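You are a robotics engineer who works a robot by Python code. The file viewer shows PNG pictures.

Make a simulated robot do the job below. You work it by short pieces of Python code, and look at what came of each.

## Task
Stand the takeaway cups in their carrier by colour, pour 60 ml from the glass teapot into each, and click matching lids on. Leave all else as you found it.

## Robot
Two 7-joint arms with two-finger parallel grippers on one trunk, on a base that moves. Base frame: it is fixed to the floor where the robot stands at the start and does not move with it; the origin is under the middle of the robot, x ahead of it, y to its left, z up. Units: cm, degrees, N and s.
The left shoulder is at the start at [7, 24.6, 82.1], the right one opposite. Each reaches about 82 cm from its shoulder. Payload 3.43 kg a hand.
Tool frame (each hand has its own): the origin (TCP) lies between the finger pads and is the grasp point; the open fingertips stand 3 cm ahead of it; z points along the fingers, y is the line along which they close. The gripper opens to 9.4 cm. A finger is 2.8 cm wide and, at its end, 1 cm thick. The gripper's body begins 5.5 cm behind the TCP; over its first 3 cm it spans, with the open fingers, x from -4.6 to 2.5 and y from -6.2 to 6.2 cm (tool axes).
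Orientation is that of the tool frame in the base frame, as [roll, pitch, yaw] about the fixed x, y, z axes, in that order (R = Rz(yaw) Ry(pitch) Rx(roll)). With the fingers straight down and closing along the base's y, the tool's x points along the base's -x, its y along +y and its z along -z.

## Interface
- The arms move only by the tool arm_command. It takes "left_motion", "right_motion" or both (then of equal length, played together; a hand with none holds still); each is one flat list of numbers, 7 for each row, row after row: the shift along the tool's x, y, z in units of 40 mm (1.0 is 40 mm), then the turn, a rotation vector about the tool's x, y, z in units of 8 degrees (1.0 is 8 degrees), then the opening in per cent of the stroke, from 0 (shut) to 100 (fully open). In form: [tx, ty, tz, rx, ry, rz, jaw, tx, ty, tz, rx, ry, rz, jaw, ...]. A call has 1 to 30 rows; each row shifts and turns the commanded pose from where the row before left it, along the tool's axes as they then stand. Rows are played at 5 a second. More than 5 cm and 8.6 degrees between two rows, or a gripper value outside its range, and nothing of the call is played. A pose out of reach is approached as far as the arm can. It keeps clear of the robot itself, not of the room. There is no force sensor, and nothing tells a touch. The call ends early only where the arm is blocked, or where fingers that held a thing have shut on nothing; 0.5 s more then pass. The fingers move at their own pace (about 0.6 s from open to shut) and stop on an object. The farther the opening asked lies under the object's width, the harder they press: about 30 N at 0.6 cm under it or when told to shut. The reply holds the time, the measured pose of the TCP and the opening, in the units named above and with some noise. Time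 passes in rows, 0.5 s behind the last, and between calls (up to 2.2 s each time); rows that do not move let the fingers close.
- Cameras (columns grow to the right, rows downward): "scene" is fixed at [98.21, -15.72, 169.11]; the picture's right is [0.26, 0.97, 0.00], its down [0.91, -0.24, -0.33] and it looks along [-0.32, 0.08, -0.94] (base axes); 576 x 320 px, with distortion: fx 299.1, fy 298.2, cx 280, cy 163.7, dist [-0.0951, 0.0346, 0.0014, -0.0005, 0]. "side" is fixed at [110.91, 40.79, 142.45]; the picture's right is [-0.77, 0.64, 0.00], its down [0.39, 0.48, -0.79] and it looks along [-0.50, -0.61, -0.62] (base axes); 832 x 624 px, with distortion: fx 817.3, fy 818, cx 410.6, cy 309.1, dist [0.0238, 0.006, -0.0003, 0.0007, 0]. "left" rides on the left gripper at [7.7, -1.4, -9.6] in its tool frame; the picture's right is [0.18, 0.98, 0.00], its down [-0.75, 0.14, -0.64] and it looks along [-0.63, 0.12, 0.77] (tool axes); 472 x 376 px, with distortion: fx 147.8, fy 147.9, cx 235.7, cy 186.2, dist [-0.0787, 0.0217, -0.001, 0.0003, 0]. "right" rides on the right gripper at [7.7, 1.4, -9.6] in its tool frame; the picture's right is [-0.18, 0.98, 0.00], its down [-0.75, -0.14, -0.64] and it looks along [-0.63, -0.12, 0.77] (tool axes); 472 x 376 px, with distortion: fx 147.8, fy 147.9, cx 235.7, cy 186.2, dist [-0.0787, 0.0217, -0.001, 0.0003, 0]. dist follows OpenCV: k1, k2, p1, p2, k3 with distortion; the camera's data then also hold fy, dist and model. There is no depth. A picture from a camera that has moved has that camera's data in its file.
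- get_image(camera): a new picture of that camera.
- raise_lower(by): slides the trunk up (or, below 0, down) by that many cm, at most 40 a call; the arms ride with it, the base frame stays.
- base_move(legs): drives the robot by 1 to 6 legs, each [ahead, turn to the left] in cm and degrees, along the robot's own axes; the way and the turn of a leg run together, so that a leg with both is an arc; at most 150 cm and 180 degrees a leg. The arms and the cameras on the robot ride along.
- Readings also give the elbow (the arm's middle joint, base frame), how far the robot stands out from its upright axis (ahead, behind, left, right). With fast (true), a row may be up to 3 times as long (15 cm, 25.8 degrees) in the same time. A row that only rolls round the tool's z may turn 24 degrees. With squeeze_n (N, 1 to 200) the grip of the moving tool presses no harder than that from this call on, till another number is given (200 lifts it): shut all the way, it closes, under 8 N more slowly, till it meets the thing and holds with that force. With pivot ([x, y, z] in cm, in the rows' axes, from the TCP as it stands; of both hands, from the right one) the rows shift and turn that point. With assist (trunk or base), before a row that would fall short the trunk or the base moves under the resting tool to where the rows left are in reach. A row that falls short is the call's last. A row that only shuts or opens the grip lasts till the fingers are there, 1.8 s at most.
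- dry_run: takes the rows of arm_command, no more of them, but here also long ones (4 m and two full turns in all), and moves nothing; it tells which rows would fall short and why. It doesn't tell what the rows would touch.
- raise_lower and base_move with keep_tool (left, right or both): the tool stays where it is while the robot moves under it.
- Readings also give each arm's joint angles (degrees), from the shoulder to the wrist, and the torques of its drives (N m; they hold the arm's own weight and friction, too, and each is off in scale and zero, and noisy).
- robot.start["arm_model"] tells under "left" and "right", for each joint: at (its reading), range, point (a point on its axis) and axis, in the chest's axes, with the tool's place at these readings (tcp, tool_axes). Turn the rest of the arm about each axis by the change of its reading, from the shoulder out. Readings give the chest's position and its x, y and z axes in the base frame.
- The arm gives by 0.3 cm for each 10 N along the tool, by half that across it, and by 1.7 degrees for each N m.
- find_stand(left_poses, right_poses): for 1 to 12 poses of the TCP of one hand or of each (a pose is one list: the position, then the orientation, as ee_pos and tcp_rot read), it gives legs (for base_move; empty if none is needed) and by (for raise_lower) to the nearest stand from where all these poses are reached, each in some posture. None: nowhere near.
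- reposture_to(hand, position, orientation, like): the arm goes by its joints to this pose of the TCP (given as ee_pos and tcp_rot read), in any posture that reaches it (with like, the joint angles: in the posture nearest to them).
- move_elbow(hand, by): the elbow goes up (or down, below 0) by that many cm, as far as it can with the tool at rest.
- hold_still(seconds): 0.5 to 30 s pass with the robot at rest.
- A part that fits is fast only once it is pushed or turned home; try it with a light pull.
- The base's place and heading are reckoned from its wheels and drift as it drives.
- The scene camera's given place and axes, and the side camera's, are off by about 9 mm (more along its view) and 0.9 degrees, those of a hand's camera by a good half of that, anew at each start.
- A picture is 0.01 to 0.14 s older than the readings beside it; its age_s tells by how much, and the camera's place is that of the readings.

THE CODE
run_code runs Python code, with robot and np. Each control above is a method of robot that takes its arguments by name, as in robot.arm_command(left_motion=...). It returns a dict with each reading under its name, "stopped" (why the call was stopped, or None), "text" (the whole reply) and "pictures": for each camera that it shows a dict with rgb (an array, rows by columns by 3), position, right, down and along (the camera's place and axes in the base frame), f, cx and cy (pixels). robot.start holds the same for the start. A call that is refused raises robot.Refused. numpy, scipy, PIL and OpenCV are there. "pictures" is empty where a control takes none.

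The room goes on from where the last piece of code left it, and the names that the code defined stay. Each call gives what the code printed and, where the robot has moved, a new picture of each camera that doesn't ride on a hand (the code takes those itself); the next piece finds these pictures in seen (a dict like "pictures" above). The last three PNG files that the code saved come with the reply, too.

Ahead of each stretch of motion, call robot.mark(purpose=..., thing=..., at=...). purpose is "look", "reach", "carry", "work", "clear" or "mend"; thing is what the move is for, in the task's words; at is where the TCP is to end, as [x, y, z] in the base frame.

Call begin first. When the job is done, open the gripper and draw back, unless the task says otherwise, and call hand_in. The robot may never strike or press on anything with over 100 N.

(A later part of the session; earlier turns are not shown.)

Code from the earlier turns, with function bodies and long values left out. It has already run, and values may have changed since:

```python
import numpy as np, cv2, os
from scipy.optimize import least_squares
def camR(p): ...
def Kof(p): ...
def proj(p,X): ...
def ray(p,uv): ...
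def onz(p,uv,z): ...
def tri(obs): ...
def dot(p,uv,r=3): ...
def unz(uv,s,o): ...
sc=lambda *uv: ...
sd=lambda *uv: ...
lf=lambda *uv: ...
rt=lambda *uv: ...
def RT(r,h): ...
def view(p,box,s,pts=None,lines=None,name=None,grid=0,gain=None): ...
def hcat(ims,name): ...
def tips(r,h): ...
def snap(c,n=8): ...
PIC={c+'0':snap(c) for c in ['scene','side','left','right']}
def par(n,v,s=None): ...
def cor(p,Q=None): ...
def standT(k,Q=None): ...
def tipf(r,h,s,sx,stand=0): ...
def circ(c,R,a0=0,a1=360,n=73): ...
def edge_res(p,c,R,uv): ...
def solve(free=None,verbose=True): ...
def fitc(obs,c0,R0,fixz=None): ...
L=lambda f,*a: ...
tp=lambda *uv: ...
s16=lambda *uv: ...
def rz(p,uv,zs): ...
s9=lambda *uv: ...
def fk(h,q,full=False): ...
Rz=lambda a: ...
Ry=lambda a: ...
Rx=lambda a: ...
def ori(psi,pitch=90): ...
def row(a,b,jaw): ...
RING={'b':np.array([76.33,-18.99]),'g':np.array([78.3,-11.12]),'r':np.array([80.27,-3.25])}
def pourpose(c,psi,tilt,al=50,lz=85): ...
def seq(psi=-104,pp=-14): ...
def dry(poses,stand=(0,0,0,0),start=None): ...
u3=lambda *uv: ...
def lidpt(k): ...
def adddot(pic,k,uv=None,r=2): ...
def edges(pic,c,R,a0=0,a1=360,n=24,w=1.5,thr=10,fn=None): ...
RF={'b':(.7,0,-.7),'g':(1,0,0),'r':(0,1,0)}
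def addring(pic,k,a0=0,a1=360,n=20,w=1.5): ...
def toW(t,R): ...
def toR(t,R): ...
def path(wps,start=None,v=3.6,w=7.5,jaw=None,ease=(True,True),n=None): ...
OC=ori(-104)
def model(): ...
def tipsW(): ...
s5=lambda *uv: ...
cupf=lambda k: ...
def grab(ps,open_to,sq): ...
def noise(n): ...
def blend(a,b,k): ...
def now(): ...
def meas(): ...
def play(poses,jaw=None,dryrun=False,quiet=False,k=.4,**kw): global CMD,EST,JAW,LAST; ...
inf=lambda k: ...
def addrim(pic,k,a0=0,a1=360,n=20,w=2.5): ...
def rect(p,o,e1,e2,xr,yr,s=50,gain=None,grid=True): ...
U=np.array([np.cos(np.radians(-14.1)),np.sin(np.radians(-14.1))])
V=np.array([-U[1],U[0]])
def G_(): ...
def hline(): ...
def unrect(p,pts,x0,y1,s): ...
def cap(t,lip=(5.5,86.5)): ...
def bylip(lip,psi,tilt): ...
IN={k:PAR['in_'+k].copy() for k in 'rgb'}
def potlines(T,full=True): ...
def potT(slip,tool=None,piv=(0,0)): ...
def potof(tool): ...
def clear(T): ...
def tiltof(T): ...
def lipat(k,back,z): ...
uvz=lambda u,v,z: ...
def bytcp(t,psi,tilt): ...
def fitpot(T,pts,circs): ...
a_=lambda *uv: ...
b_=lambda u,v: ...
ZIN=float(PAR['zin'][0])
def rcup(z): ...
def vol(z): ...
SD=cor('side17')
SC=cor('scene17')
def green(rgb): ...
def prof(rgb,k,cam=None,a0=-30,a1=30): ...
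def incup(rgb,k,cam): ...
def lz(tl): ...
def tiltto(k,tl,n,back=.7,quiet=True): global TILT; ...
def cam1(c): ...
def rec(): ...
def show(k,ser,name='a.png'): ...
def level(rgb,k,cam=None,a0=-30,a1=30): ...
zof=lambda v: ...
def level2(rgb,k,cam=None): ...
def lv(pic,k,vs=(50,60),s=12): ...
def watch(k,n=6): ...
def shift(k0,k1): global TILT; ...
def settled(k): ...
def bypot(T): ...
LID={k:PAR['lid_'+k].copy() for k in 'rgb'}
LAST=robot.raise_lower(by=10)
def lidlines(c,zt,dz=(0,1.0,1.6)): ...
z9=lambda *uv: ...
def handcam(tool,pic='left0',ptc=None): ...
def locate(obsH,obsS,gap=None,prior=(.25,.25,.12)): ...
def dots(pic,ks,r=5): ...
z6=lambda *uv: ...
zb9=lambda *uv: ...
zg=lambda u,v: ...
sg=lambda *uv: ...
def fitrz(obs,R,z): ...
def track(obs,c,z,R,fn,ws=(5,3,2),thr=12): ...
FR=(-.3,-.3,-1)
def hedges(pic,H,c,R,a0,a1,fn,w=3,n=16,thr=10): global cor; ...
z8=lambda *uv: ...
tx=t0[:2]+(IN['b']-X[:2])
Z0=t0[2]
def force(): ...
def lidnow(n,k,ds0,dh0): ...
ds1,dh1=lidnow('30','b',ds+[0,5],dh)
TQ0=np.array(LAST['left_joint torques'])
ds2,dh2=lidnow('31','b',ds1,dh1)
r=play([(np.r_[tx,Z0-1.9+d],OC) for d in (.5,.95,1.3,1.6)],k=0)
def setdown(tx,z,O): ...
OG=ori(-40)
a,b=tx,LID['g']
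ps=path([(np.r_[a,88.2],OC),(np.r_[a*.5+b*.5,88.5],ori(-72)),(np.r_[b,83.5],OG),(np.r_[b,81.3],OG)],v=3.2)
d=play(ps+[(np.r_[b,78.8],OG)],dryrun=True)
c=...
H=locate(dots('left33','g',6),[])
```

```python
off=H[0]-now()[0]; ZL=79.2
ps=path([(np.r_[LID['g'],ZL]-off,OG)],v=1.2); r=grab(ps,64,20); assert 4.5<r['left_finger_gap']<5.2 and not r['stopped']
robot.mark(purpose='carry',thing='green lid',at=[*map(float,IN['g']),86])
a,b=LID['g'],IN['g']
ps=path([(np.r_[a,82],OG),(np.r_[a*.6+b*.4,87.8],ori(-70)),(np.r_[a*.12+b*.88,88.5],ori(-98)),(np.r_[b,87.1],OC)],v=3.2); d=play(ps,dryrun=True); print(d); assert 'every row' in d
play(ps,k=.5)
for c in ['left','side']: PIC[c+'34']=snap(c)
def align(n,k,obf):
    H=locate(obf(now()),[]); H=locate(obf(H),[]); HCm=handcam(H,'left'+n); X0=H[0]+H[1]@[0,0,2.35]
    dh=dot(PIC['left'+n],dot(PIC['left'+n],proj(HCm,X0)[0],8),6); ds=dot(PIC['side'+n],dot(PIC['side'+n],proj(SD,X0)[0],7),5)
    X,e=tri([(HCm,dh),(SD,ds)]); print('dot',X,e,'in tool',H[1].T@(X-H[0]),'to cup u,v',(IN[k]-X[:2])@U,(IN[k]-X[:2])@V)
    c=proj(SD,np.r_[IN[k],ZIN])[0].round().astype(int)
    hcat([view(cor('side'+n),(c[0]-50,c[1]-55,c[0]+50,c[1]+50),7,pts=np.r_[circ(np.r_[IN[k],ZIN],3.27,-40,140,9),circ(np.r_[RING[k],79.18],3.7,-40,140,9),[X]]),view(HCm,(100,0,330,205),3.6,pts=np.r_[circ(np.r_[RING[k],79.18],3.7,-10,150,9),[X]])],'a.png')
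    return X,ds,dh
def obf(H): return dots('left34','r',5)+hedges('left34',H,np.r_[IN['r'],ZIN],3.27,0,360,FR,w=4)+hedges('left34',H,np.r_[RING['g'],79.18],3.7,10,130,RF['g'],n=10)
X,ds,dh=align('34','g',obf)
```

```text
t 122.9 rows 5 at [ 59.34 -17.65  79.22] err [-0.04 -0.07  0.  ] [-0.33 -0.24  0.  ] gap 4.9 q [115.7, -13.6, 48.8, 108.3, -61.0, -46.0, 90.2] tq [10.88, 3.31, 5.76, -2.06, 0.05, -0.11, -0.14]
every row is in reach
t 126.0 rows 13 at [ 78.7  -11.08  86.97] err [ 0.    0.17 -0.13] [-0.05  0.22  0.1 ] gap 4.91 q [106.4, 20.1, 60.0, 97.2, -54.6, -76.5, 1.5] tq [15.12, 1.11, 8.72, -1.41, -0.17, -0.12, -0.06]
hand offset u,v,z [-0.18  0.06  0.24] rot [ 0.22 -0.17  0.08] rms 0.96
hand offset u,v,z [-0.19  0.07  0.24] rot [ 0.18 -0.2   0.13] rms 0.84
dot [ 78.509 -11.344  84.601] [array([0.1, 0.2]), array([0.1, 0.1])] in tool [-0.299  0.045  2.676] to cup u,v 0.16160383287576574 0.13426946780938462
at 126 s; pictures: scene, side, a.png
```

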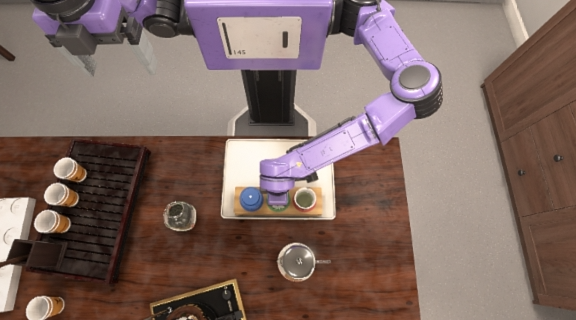

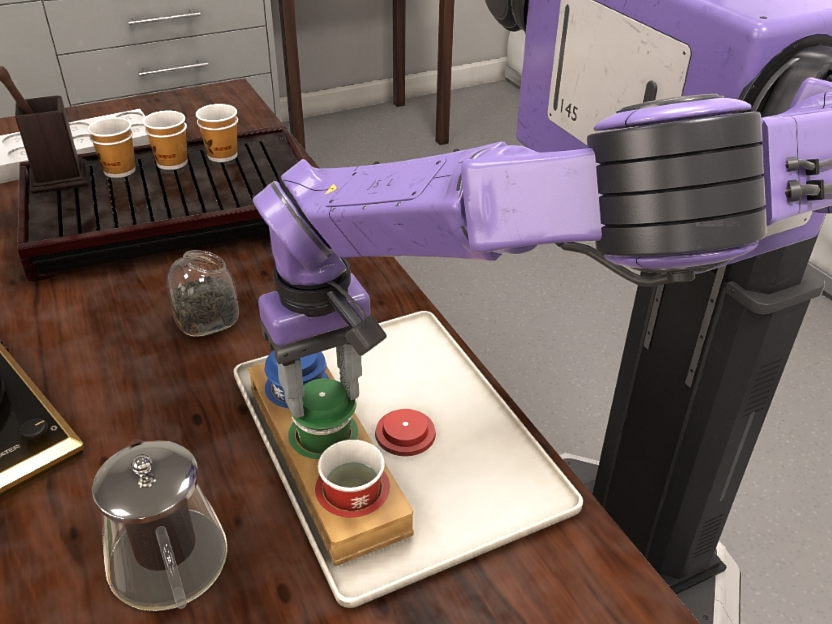

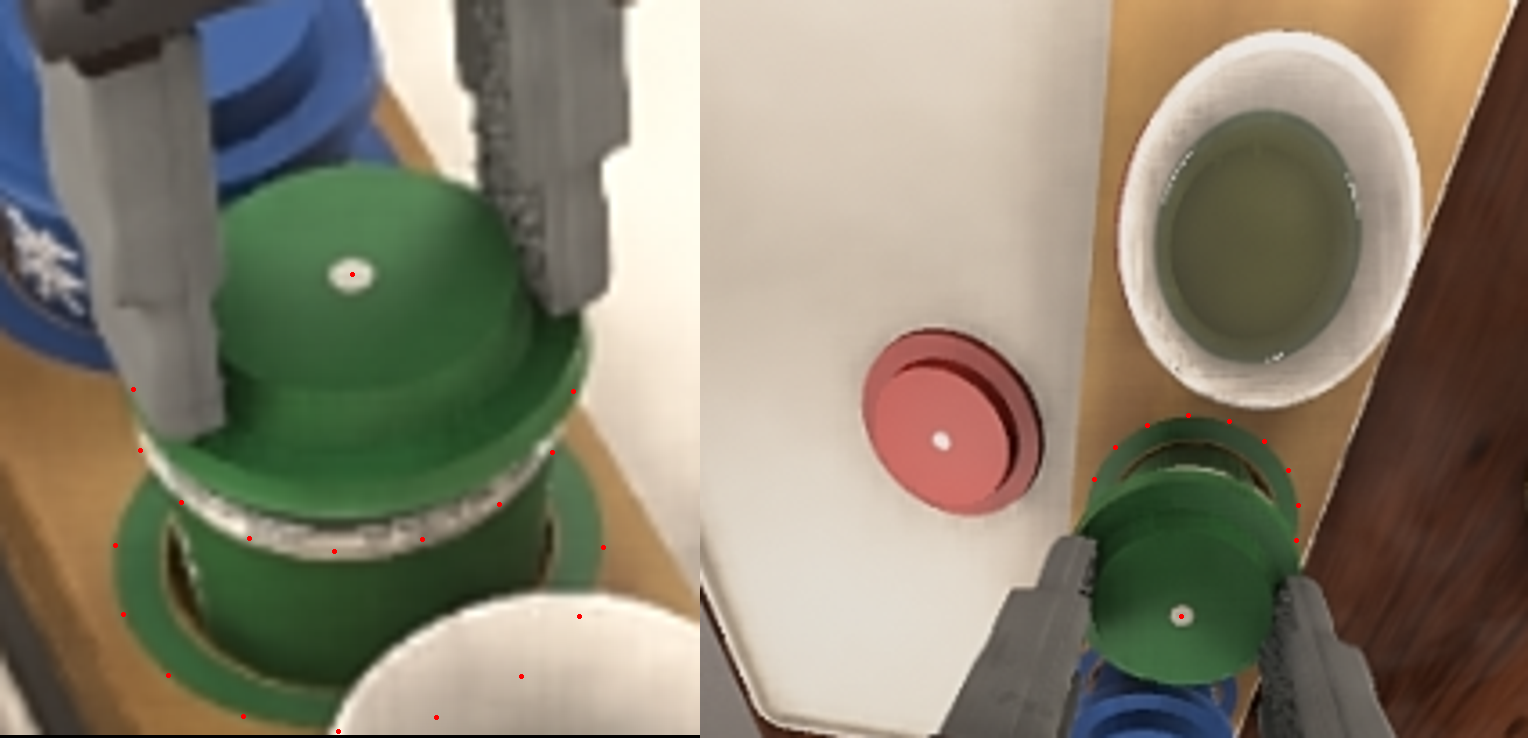

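```python
def press(k,X,n,ds,dh):
    global TQ0,tx,ZS
    robot.mark(purpose='work',thing='click the %s lid on the %s cup'%((dict(r='red',g='green',b='blue')[k],)*2),at=[*map(float,IN[k]),86])
    t0=now()[0]; tx=t0[:2]+(IN[k]-X[:2]); ZS=t0[2]-(X[2]-83.66); TQ0=np.array(LAST['left_joint torques'])
    r=play([(np.r_[tx,z],OC) for z in np.r_[t0[2]-.08,np.linspace(t0[2]-.25,ZS-.9,8)]],k=0); print('F',force()); assert not r['stopped']
    d1,h1=lidnow(n+'a',k,proj(SD,np.r_[IN[k],83.66])[0],dh)
    r=play([(np.r_[tx,ZS-.9+d],OC) for d in (.5,.95,1.3,1.6)],k=0); print('F',force())
    lidnow(n+'b',k,d1-[1,5],h1); c=proj(SD,np.r_[IN[k],ZIN])[0].round().astype(int)
    hcat([view(PIC['side'+n+s],(c[0]-45,c[1]-40,c[0]+45,c[1]+55),8) for s in 'ab'],'b.png')
press('g',X,'35',ds,dh)
```

```text
t 127.9 rows 9 at [ 78.82 -11.19  85.97] err [-0.07 -0.11  0.78] [-0.  -0.   0.3] gap 4.91 q [105.3, 19.6, 59.2, 96.3, -55.9, -75.1, 0.9] tq [9.45, -0.05, 3.63, -0.54, -0.29, 0.25, -0.1]
F 14.7
dot z 83.54 off px 0.05 hand dot moved [ 0.07 -0.13]
t 129.1 rows 4 at [ 78.82 -11.03  86.79] err [-0.07  0.05 -0.  ] [-0.03  0.32  0.2 ] gap 4.91 q [106.6, 19.8, 59.3, 96.8, -54.5, -75.7, 0.8] tq [15.85, 1.34, 8.73, -1.42, 0.04, -0.1, -0.1]
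F -1.1
dot z 84.27 off px 0.32 hand dot moved [-0.01 -0.02]
at 129 s; pictures: scene, side, a.png, b.png
```

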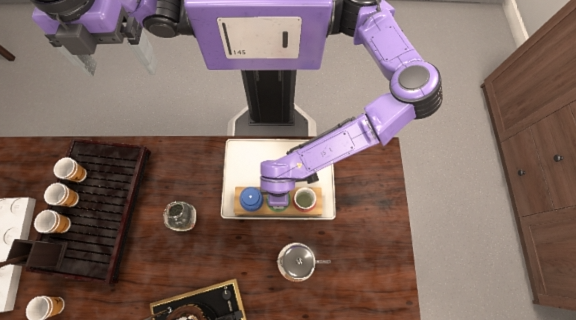

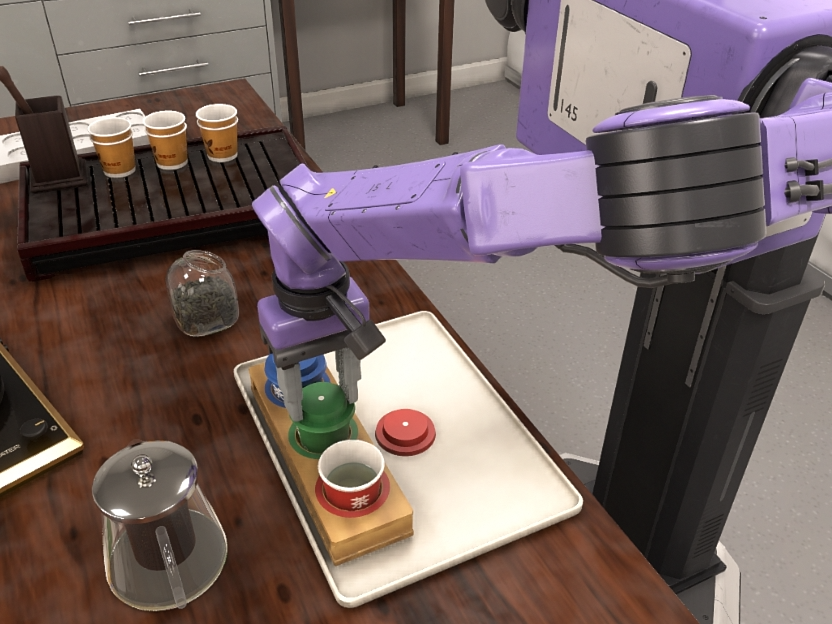

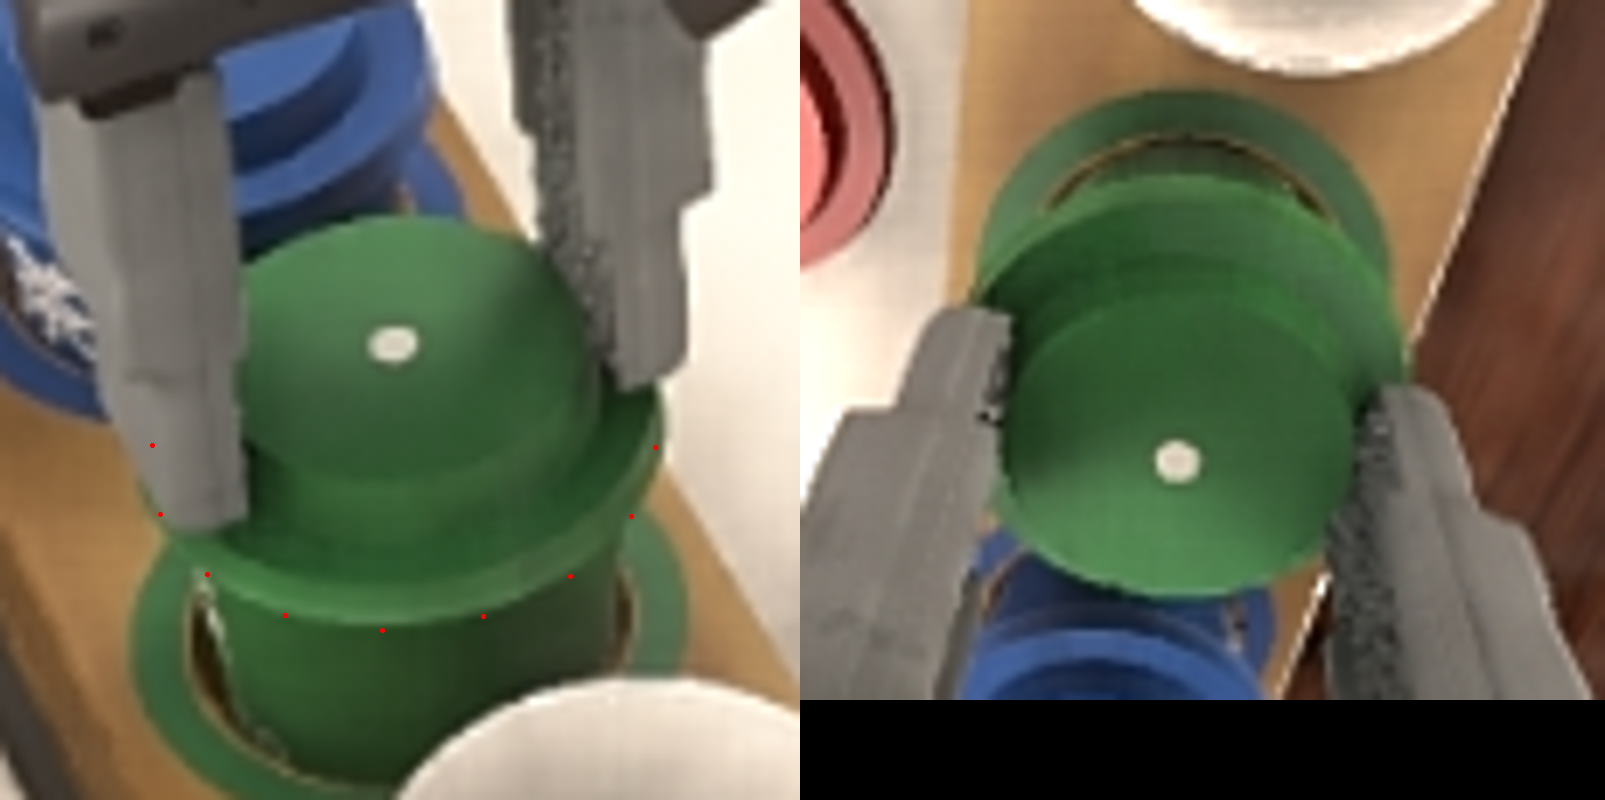

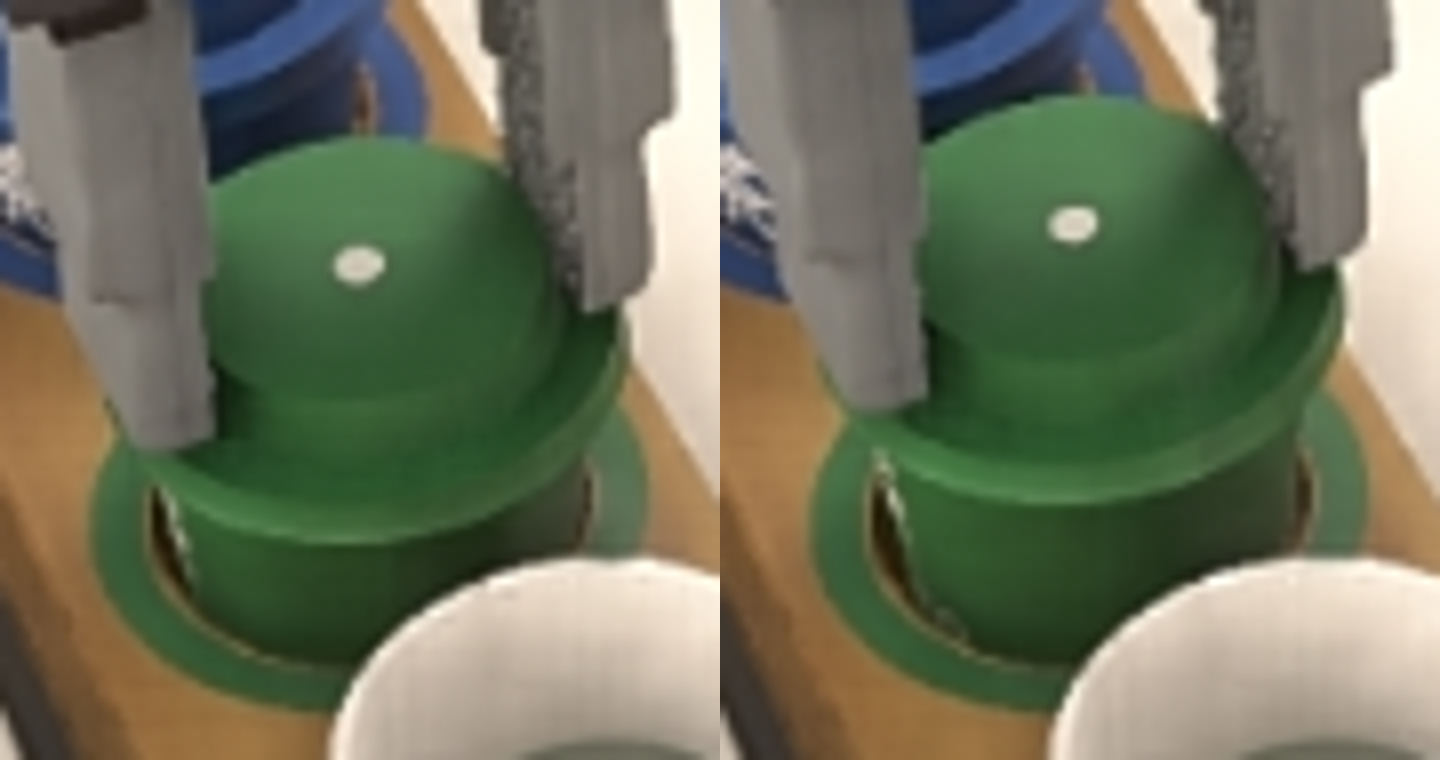

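```python
setdown(tx,ZS-.03,OC)
OR=ori(-48)
robot.mark(purpose='reach',thing='red lid',at=[*map(float,LID['r']),79.2])
a,b=tx,LID['r']
ps=path([(np.r_[a,88.2],OC),(np.r_[a*.45+b*.55,88.6],ori(-78)),(np.r_[b,85],OR),(np.r_[b,81.3],OR)],v=3.2); d=play(ps+[(np.r_[b,78.8],OR)],dryrun=True); print(d); assert 'every row' in d
FP=np.array([[x,s*y,3] for x in(-1.4,0,1.4) for y in(3.1,4.1) for s in(-1,1)])
cl=[]
for t,R in ps[3:]:
    Q=FP@R.T+t; cl.append(round(min(np.hypot(np.clip(np.linalg.norm(Q[:,:2]-IN[k],axis=1)-rr,0,None),np.clip(Q[:,2]-z,0,None)).min() for k in IN for rr,z in[(3.35,82.7),(2.5,83.6)]),1))
print(cl); assert min(cl)>1
play(ps,jaw=66,k=.5)
for c in ['left','side','scene']: PIC[c+'36']=snap(c)
H=locate(dots('left36','r',6),[])
hcat([view(handcam(H,'left36'),(170,100,320,220),5,lines=lidlines(LID['r'],76.85)+[np.c_[(tipsW()+H[0]-meas()[0])[[i,i+1,i+3,i+2,i],:2],np.full(5,76.2)] for i in (0,4)]),view(cor('side36'),(280,310,480,490),4,tipsW()+H[0]-meas()[0],lines=lidlines(LID['r'],76.85))],'a.png')
```

```text
t 130.4 rows 5 at [ 78.67 -11.14  86.09] err [-0.22 -0.07  0.03] [-0.03  0.32  0.2 ] gap 6.23 q [106.0, 19.5, 58.8, 96.6, -55.3, -74.8, 0.8] tq [15.48, 0.24, 8.29, -1.51, -0.06, -0.06, -0.1]
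every row is in reach
[np.float64(2.0), np.float64(2.0), np.float64(1.8), np.float64(1.8), np.float64(2.2), np.float64(3.0), np.float64(3.3), np.float64(3.3), np.float64(3.3)]
t 133.3 rows 12 at [69.85 -8.31 81.29] err [ 0.03  0.11 -0.01] [-0.07 -0.07  0.  ] gap 6.23 q [114.5, 13.5, 45.1, 114.3, -65.4, -54.2, 67.3] tq [13.06, 1.1, 6.37, -1.29, -0.17, 0.07, -0.12]
hand offset u,v,z [-0.02  0.   -0.  ] rot [ 0.  0. -0.] rms 0.03
at 133 s; pictures: scene, side, a.png
```

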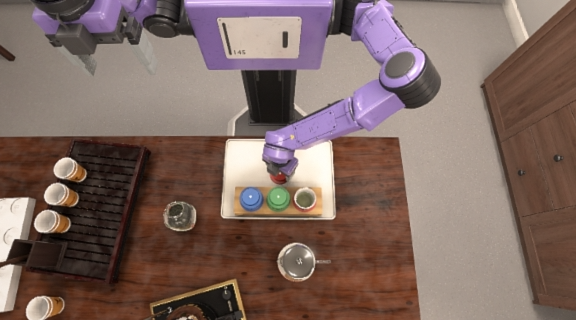

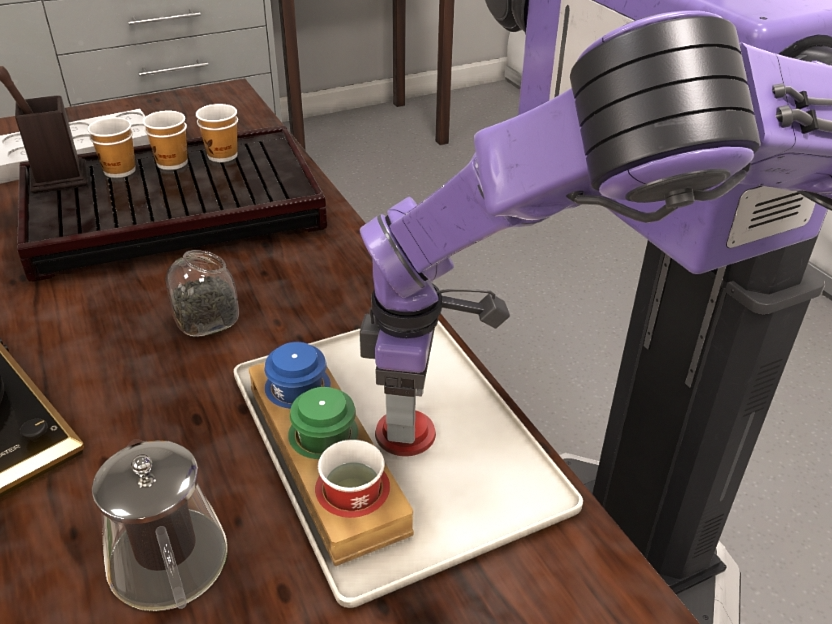

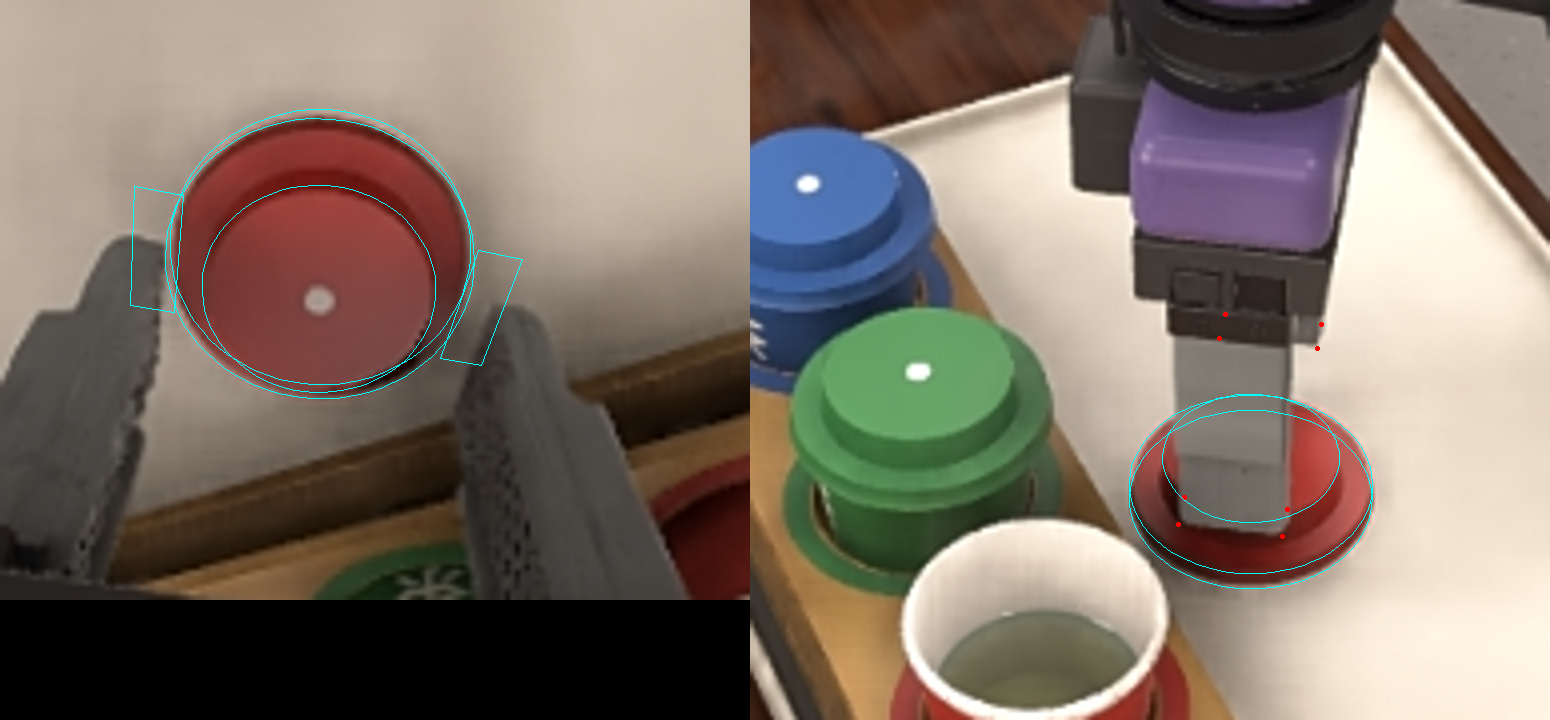

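```python
c_,_,_=track([('side36',0,360),('scene36',0,360)],IN['r'],ZIN,3.27,FR); print(c_,IN['r'],'red ml',vol(level2(PIC['side36']['rgb'],'r')))
off=H[0]-now()[0]; ZL=79.2
ps=path([(np.r_[LID['r'],ZL]-off,OR)],v=1.2); r=grab(ps,66,20); assert 4.5<r['left_finger_gap']<5.2 and not r['stopped']
robot.mark(purpose='carry',thing='red lid',at=[*map(float,IN['r']),86])
a,b=LID['r'],IN['r']+.15*U+.1*V
ps=path([(np.r_[a,84.5],OR),(np.r_[a+2*U+4.5*V,88.9],ori(-70)),(np.r_[a*.15+b*.85,88.6],ori(-98)),(np.r_[b,87.1],OC)],v=3.2); d=play(ps,dryrun=True); print(d); assert 'every row' in d
FP=circ([0,0,4],3.35); cl=[]
for t,R in ps:
    Q=FP@R.T+t; cl.append(round(float(min(np.hypot(np.clip(np.linalg.norm(Q[:,:2]-IN[k],axis=1)-rr,0,None),np.clip(Q[:,2]-z,0,None)).min() for k,rr,z in[('r',3.3,82.55),('g',3.35,82.7),('g',2.5,83.6)])),1))
print(cl); assert min(cl[:-2])>1
play(ps,k=.5)
for c in ['left','side']: PIC[c+'37']=snap(c)
def obf(H): return hedges('left37',H,np.r_[RING['r'],79.18],3.7,-5,150,RF['r'],n=20)
X,ds,dh=align('37','r',obf)
```

```text
[80.812 -3.472] [80.78  -3.489] red ml 60.917308935547574
t 135.4 rows 5 at [69.83 -8.56 79.17] err [-0.01 -0.13 -0.03] [ 0.07 -0.07 -0.1 ] gap 4.97 q [111.9, 11.5, 43.4, 112.4, -68.2, -51.7, 67.9] tq [12.94, 0.72, 6.71, -1.06, -0.02, -0.02, -0.08]
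every row is in reach
[2.6, 2.6, 2.6, 2.6, 3.1, 2.6, 2.3, 1.9, 1.6, 1.6, 1.2, 0.5]
t 138.5 rows 12 at [80.77 -3.35 87.16] err [-0.18  0.08  0.06] [0.05 0.19 0.  ] gap 4.97 q [109.8, 32.9, 55.5, 104.2, -57.0, -75.6, -5.3] tq [14.33, 0.21, 8.93, -1.13, -0.18, -0.1, -0.09]
hand offset u,v,z [-0.03  0.22  0.01] rot [ 0.01 -0.   -0.  ] rms 0.26
hand offset u,v,z [-0.03  0.22  0.01] rot [ 0.01 -0.   -0.  ] rms 0.55
dot [80.881 -3.226 84.922] [array([0.2, 0.8]), array([0.5, 0.6])] in tool [-0.056  0.017  2.221] to cup u,v -0.03424991401039603 -0.2797035270726902
at 138 s; pictures: scene, side, a.png
```

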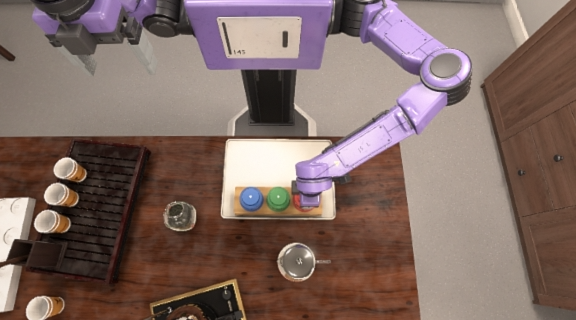

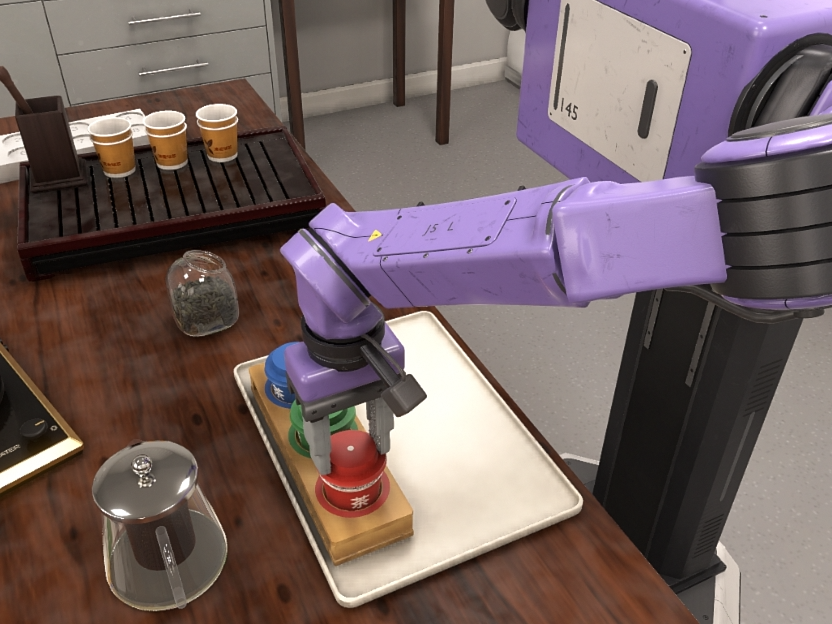

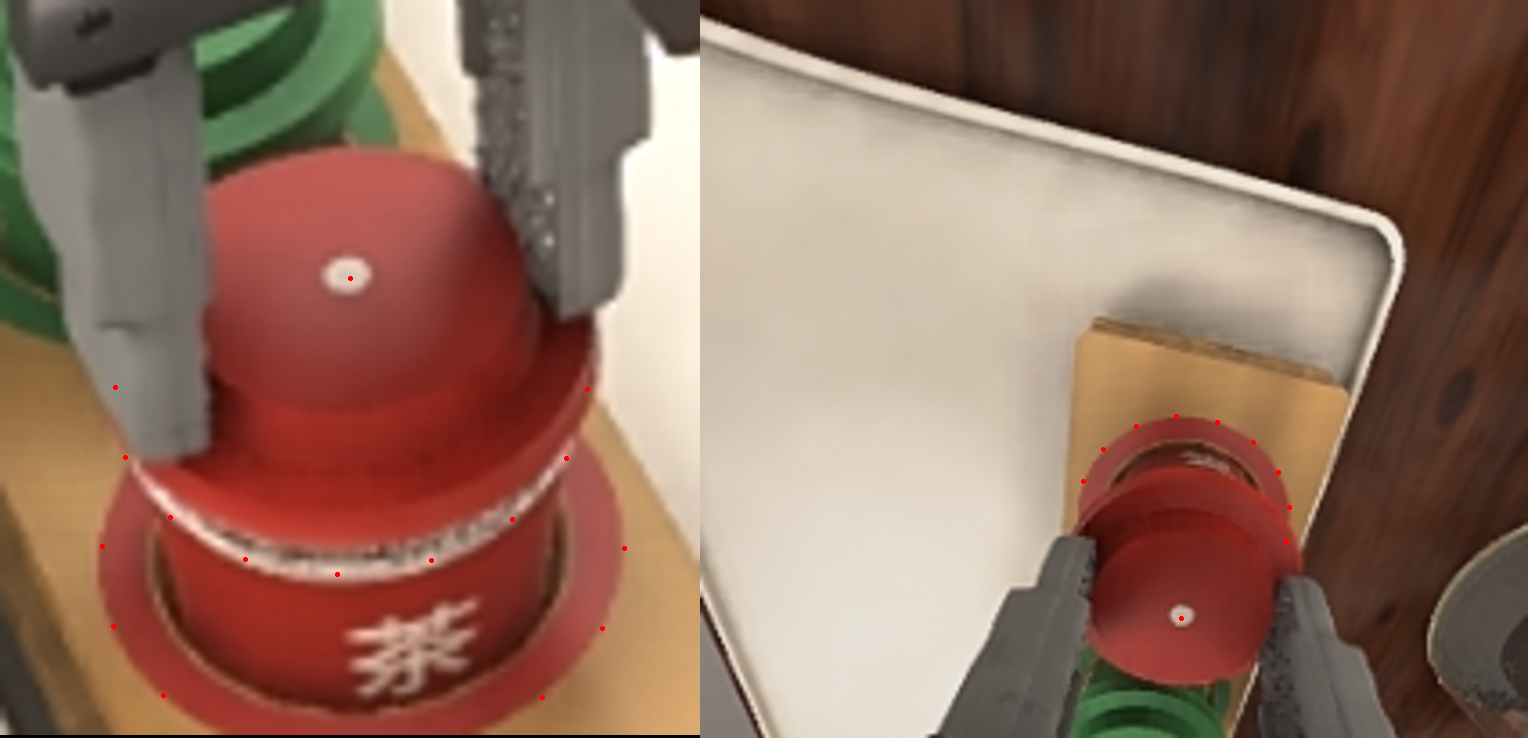

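```python
IN['r']=(IN['r']+c_)/2
t,R=now()
for dz in (0,.12,.24,.36):
    Hh=(t+[0,0,dz],R)
    for i in range(2):
        ob=obf(Hh)[0]; x=least_squares(lambda x:edge_res(handcam((Hh[0]+np.r_[x,0],R)),*ob),[0,0],loss='cauchy',f_scale=.5); Hh=(Hh[0]+np.r_[x.x,0],R)
    Xh=Hh[0]+R@np.array([-0.299,0.045,2.676]); Xs=onz(SD,ds,Xh[2]); f=lambda X:np.round([(IN['r']-X[:2])@U,(IN['r']-X[:2])@V],2)
    print(dz,round(Xh[2],2),'hand',f(Xh),'side',f(Xs),round(x.cost,2))
print(dh,dot(PIC['left34'],dh,6))
```

```text
0 84.45 hand [-0.05 -0.02] side [0.11 0.23] 0.58
0.12 84.57 hand [-0.04 -0.05] side [0.08 0.13] 0.47
0.24 84.69 hand [-0.03 -0.07] side [0.04 0.03] 0.39
0.36 84.81 hand [-0.02 -0.1 ] side [-0.   -0.08] 0.4
[233.306 170.499] [233.316 170.607]
at 138 s; pictures: none, as the robot has not moved
```

```python
X=np.r_[IN['r']+.05*V,84.77]
press('r',X,'38',ds,dh)
```

```text
t 140.5 rows 9 at [80.88 -3.51 85.82] err [ 0.03 -0.07  0.7 ] [-0.02  0.32  0.  ] gap 4.97 q [108.4, 32.1, 54.8, 103.2, -58.3, -73.9, -5.8] tq [8.25, -0.71, 2.99, -0.27, -0.41, 0.25, -0.13]
F 16.3
dot z 83.63 off px 0.12 hand dot moved [-0.01 -0.05]
t 141.7 rows 4 at [80.94 -3.41 86.75] err [0.09 0.03 0.03] [0.05 0.19 0.  ] gap 4.97 q [109.9, 32.3, 54.7, 103.9, -57.2, -74.5, -5.6] tq [15.11, 0.07, 8.56, -1.61, 0.04, -0.11, -0.15]
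F -0.8
dot z 84.36 off px 0.4 hand dot moved [ 0.03 -0.  ]
at 142 s; pictures: scene, side, a.png, b.png
```

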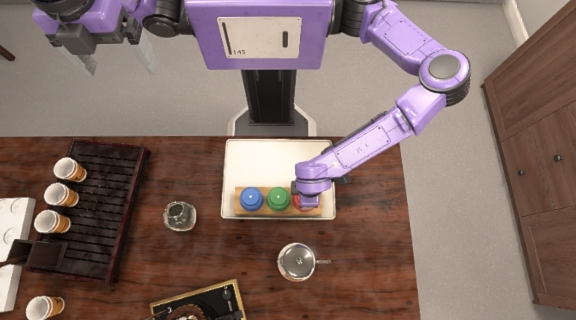

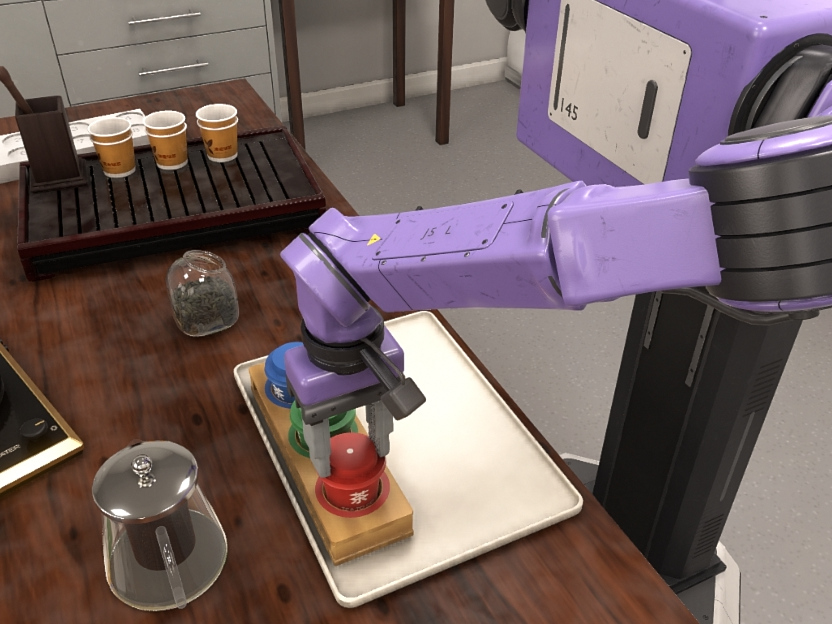

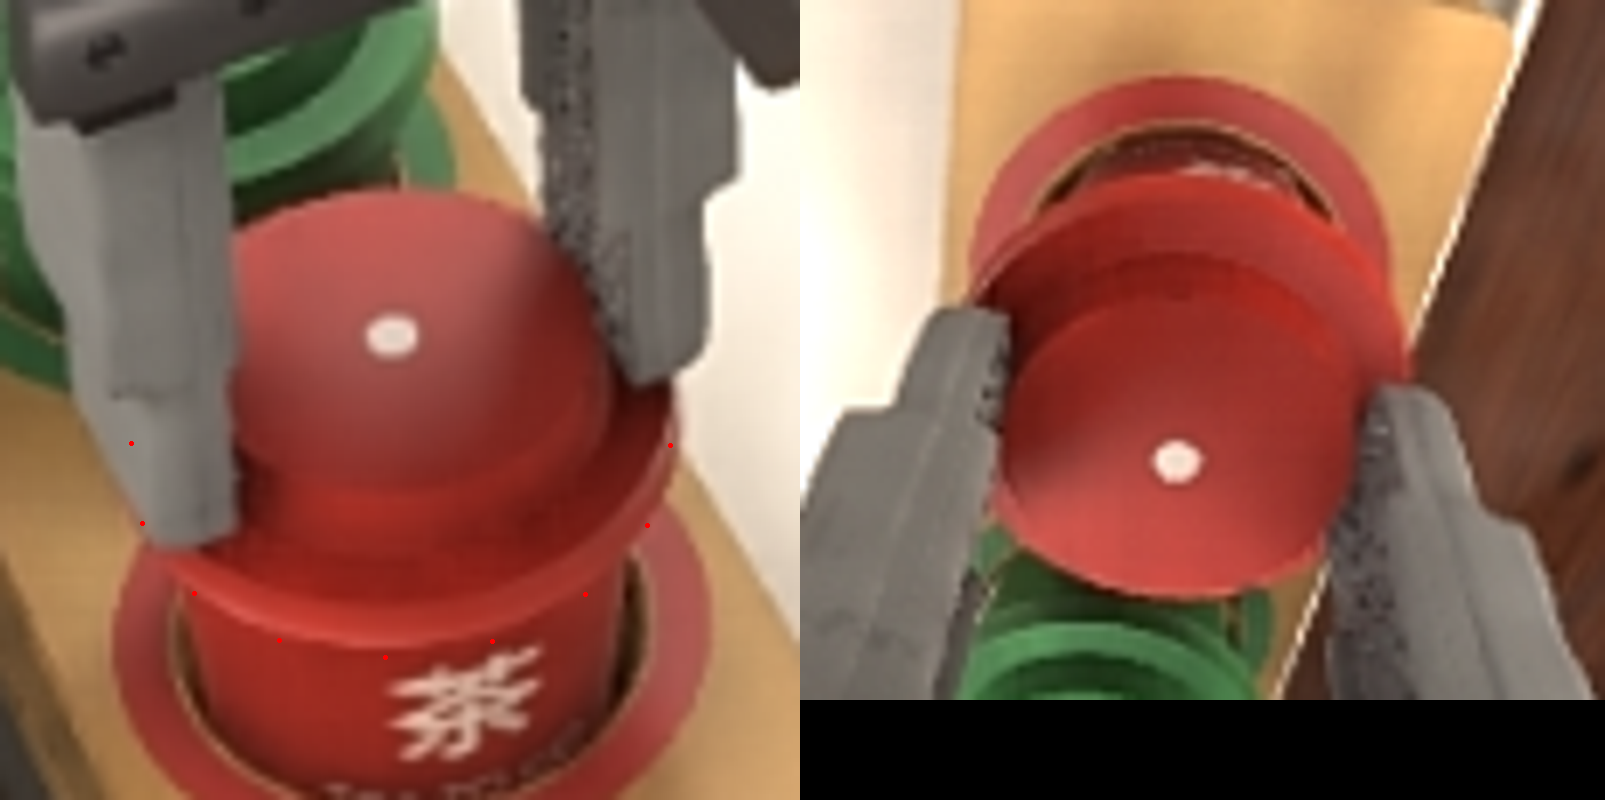

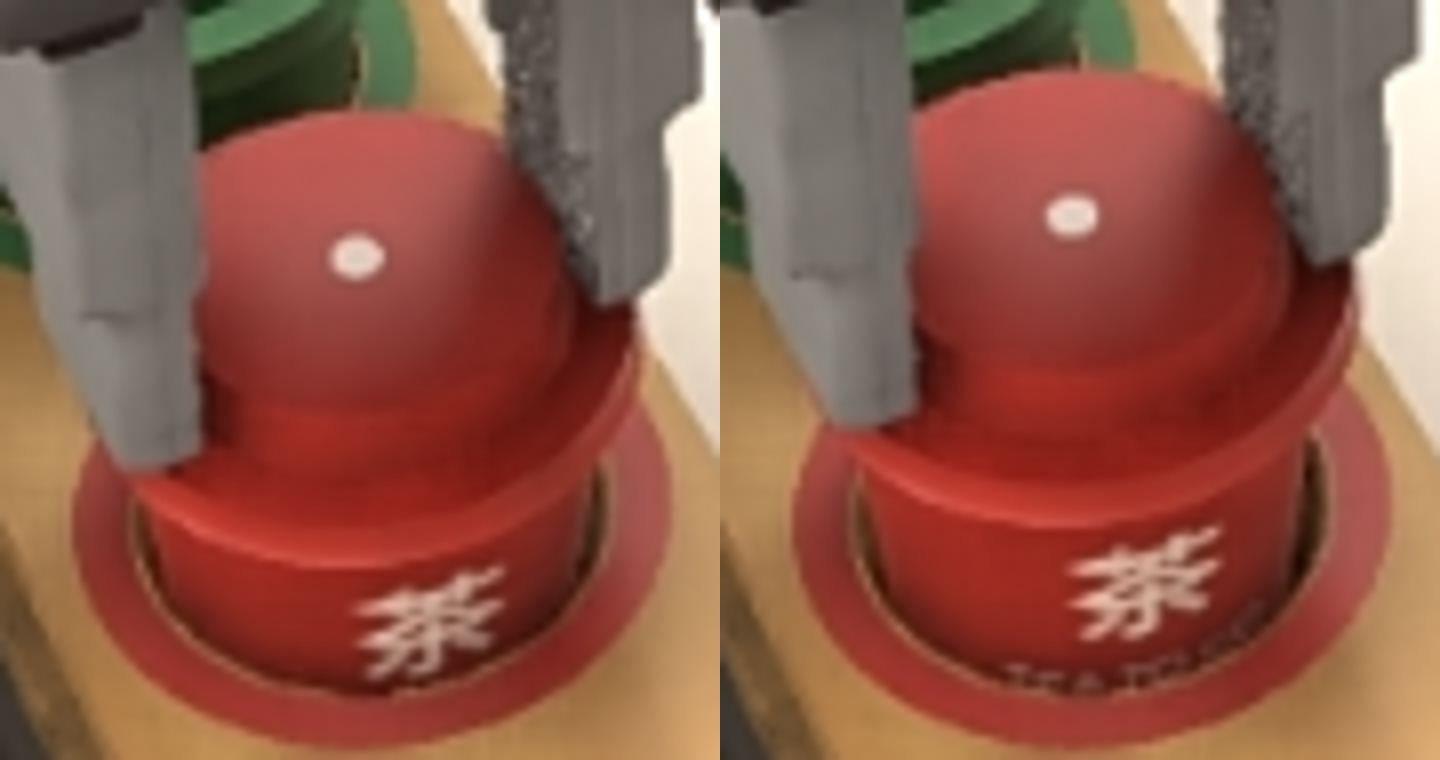

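```python
setdown(tx,ZS-.03,OC)
endp=uvz(69,27,103)
robot.mark(purpose='clear',thing='red lid',at=[*map(float,endp)])
ps=path([(np.r_[tx,90],OC),(endp,OC)],v=3.4); d=play(ps,dryrun=True); print(d); assert 'every row' in d
play(ps,jaw=[66,66]+list(np.linspace(66,100,len(ps)-2)))
for c in ['left','side','scene']: PIC[c+'39']=snap(c)
for k in 'bgr':
    X0=np.r_[IN[k],83.6]; X,e=tri([(cam,dot(PIC[n],dot(PIC[n],proj(cam,X0)[0],r_+1),r_)) for cam,n,r_ in[(SD,'side39',5),(SC,'scene39',2)]]); print(k,X,'to ring',X[:2]-RING[k])
hcat([view(PIC['side0'],(70,290,600,624),1.5),view(PIC['side39'],(70,290,600,624),1.5)],'a.png')
view(PIC['side39'],(225,300,590,615),3.2,name='b.png')
hcat([view(PIC['scene0'],(0,120,400,320),2),view(PIC['scene39'],(0,120,400,320),2)],'c.png')
```

```text
t 142.9 rows 5 at [80.81 -3.38 85.85] err [-0.04  0.06 -0.14] [0.07 0.29 0.  ] gap 6.22 q [109.1, 31.9, 54.2, 103.6, -58.1, -73.5, -5.7] tq [15.21, 0.12, 8.55, -1.38, -0.07, -0.06, -0.08]
every row is in reach
t 145.5 rows 10 at [ 73.45   9.3  102.97] err [-0.05 -0.08 -0.03] [-0.22 -0.05  0.2 ] gap 9.39 q [143.2, 64.7, 51.1, 130.6, -35.3, -102.8, -0.3] tq [9.33, -4.54, 7.52, -2.48, 0.02, -0.04, -0.08]
b [ 76.794 -19.132  83.626] to ring [-0.027 -0.048]
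g [ 78.714 -11.219  83.594] to ring [-0.11   0.027]
r [80.909 -3.489 83.655] to ring [ 0.111 -0.119]
at 145 s; pictures: scene, side, a.png, b.png, c.png
```

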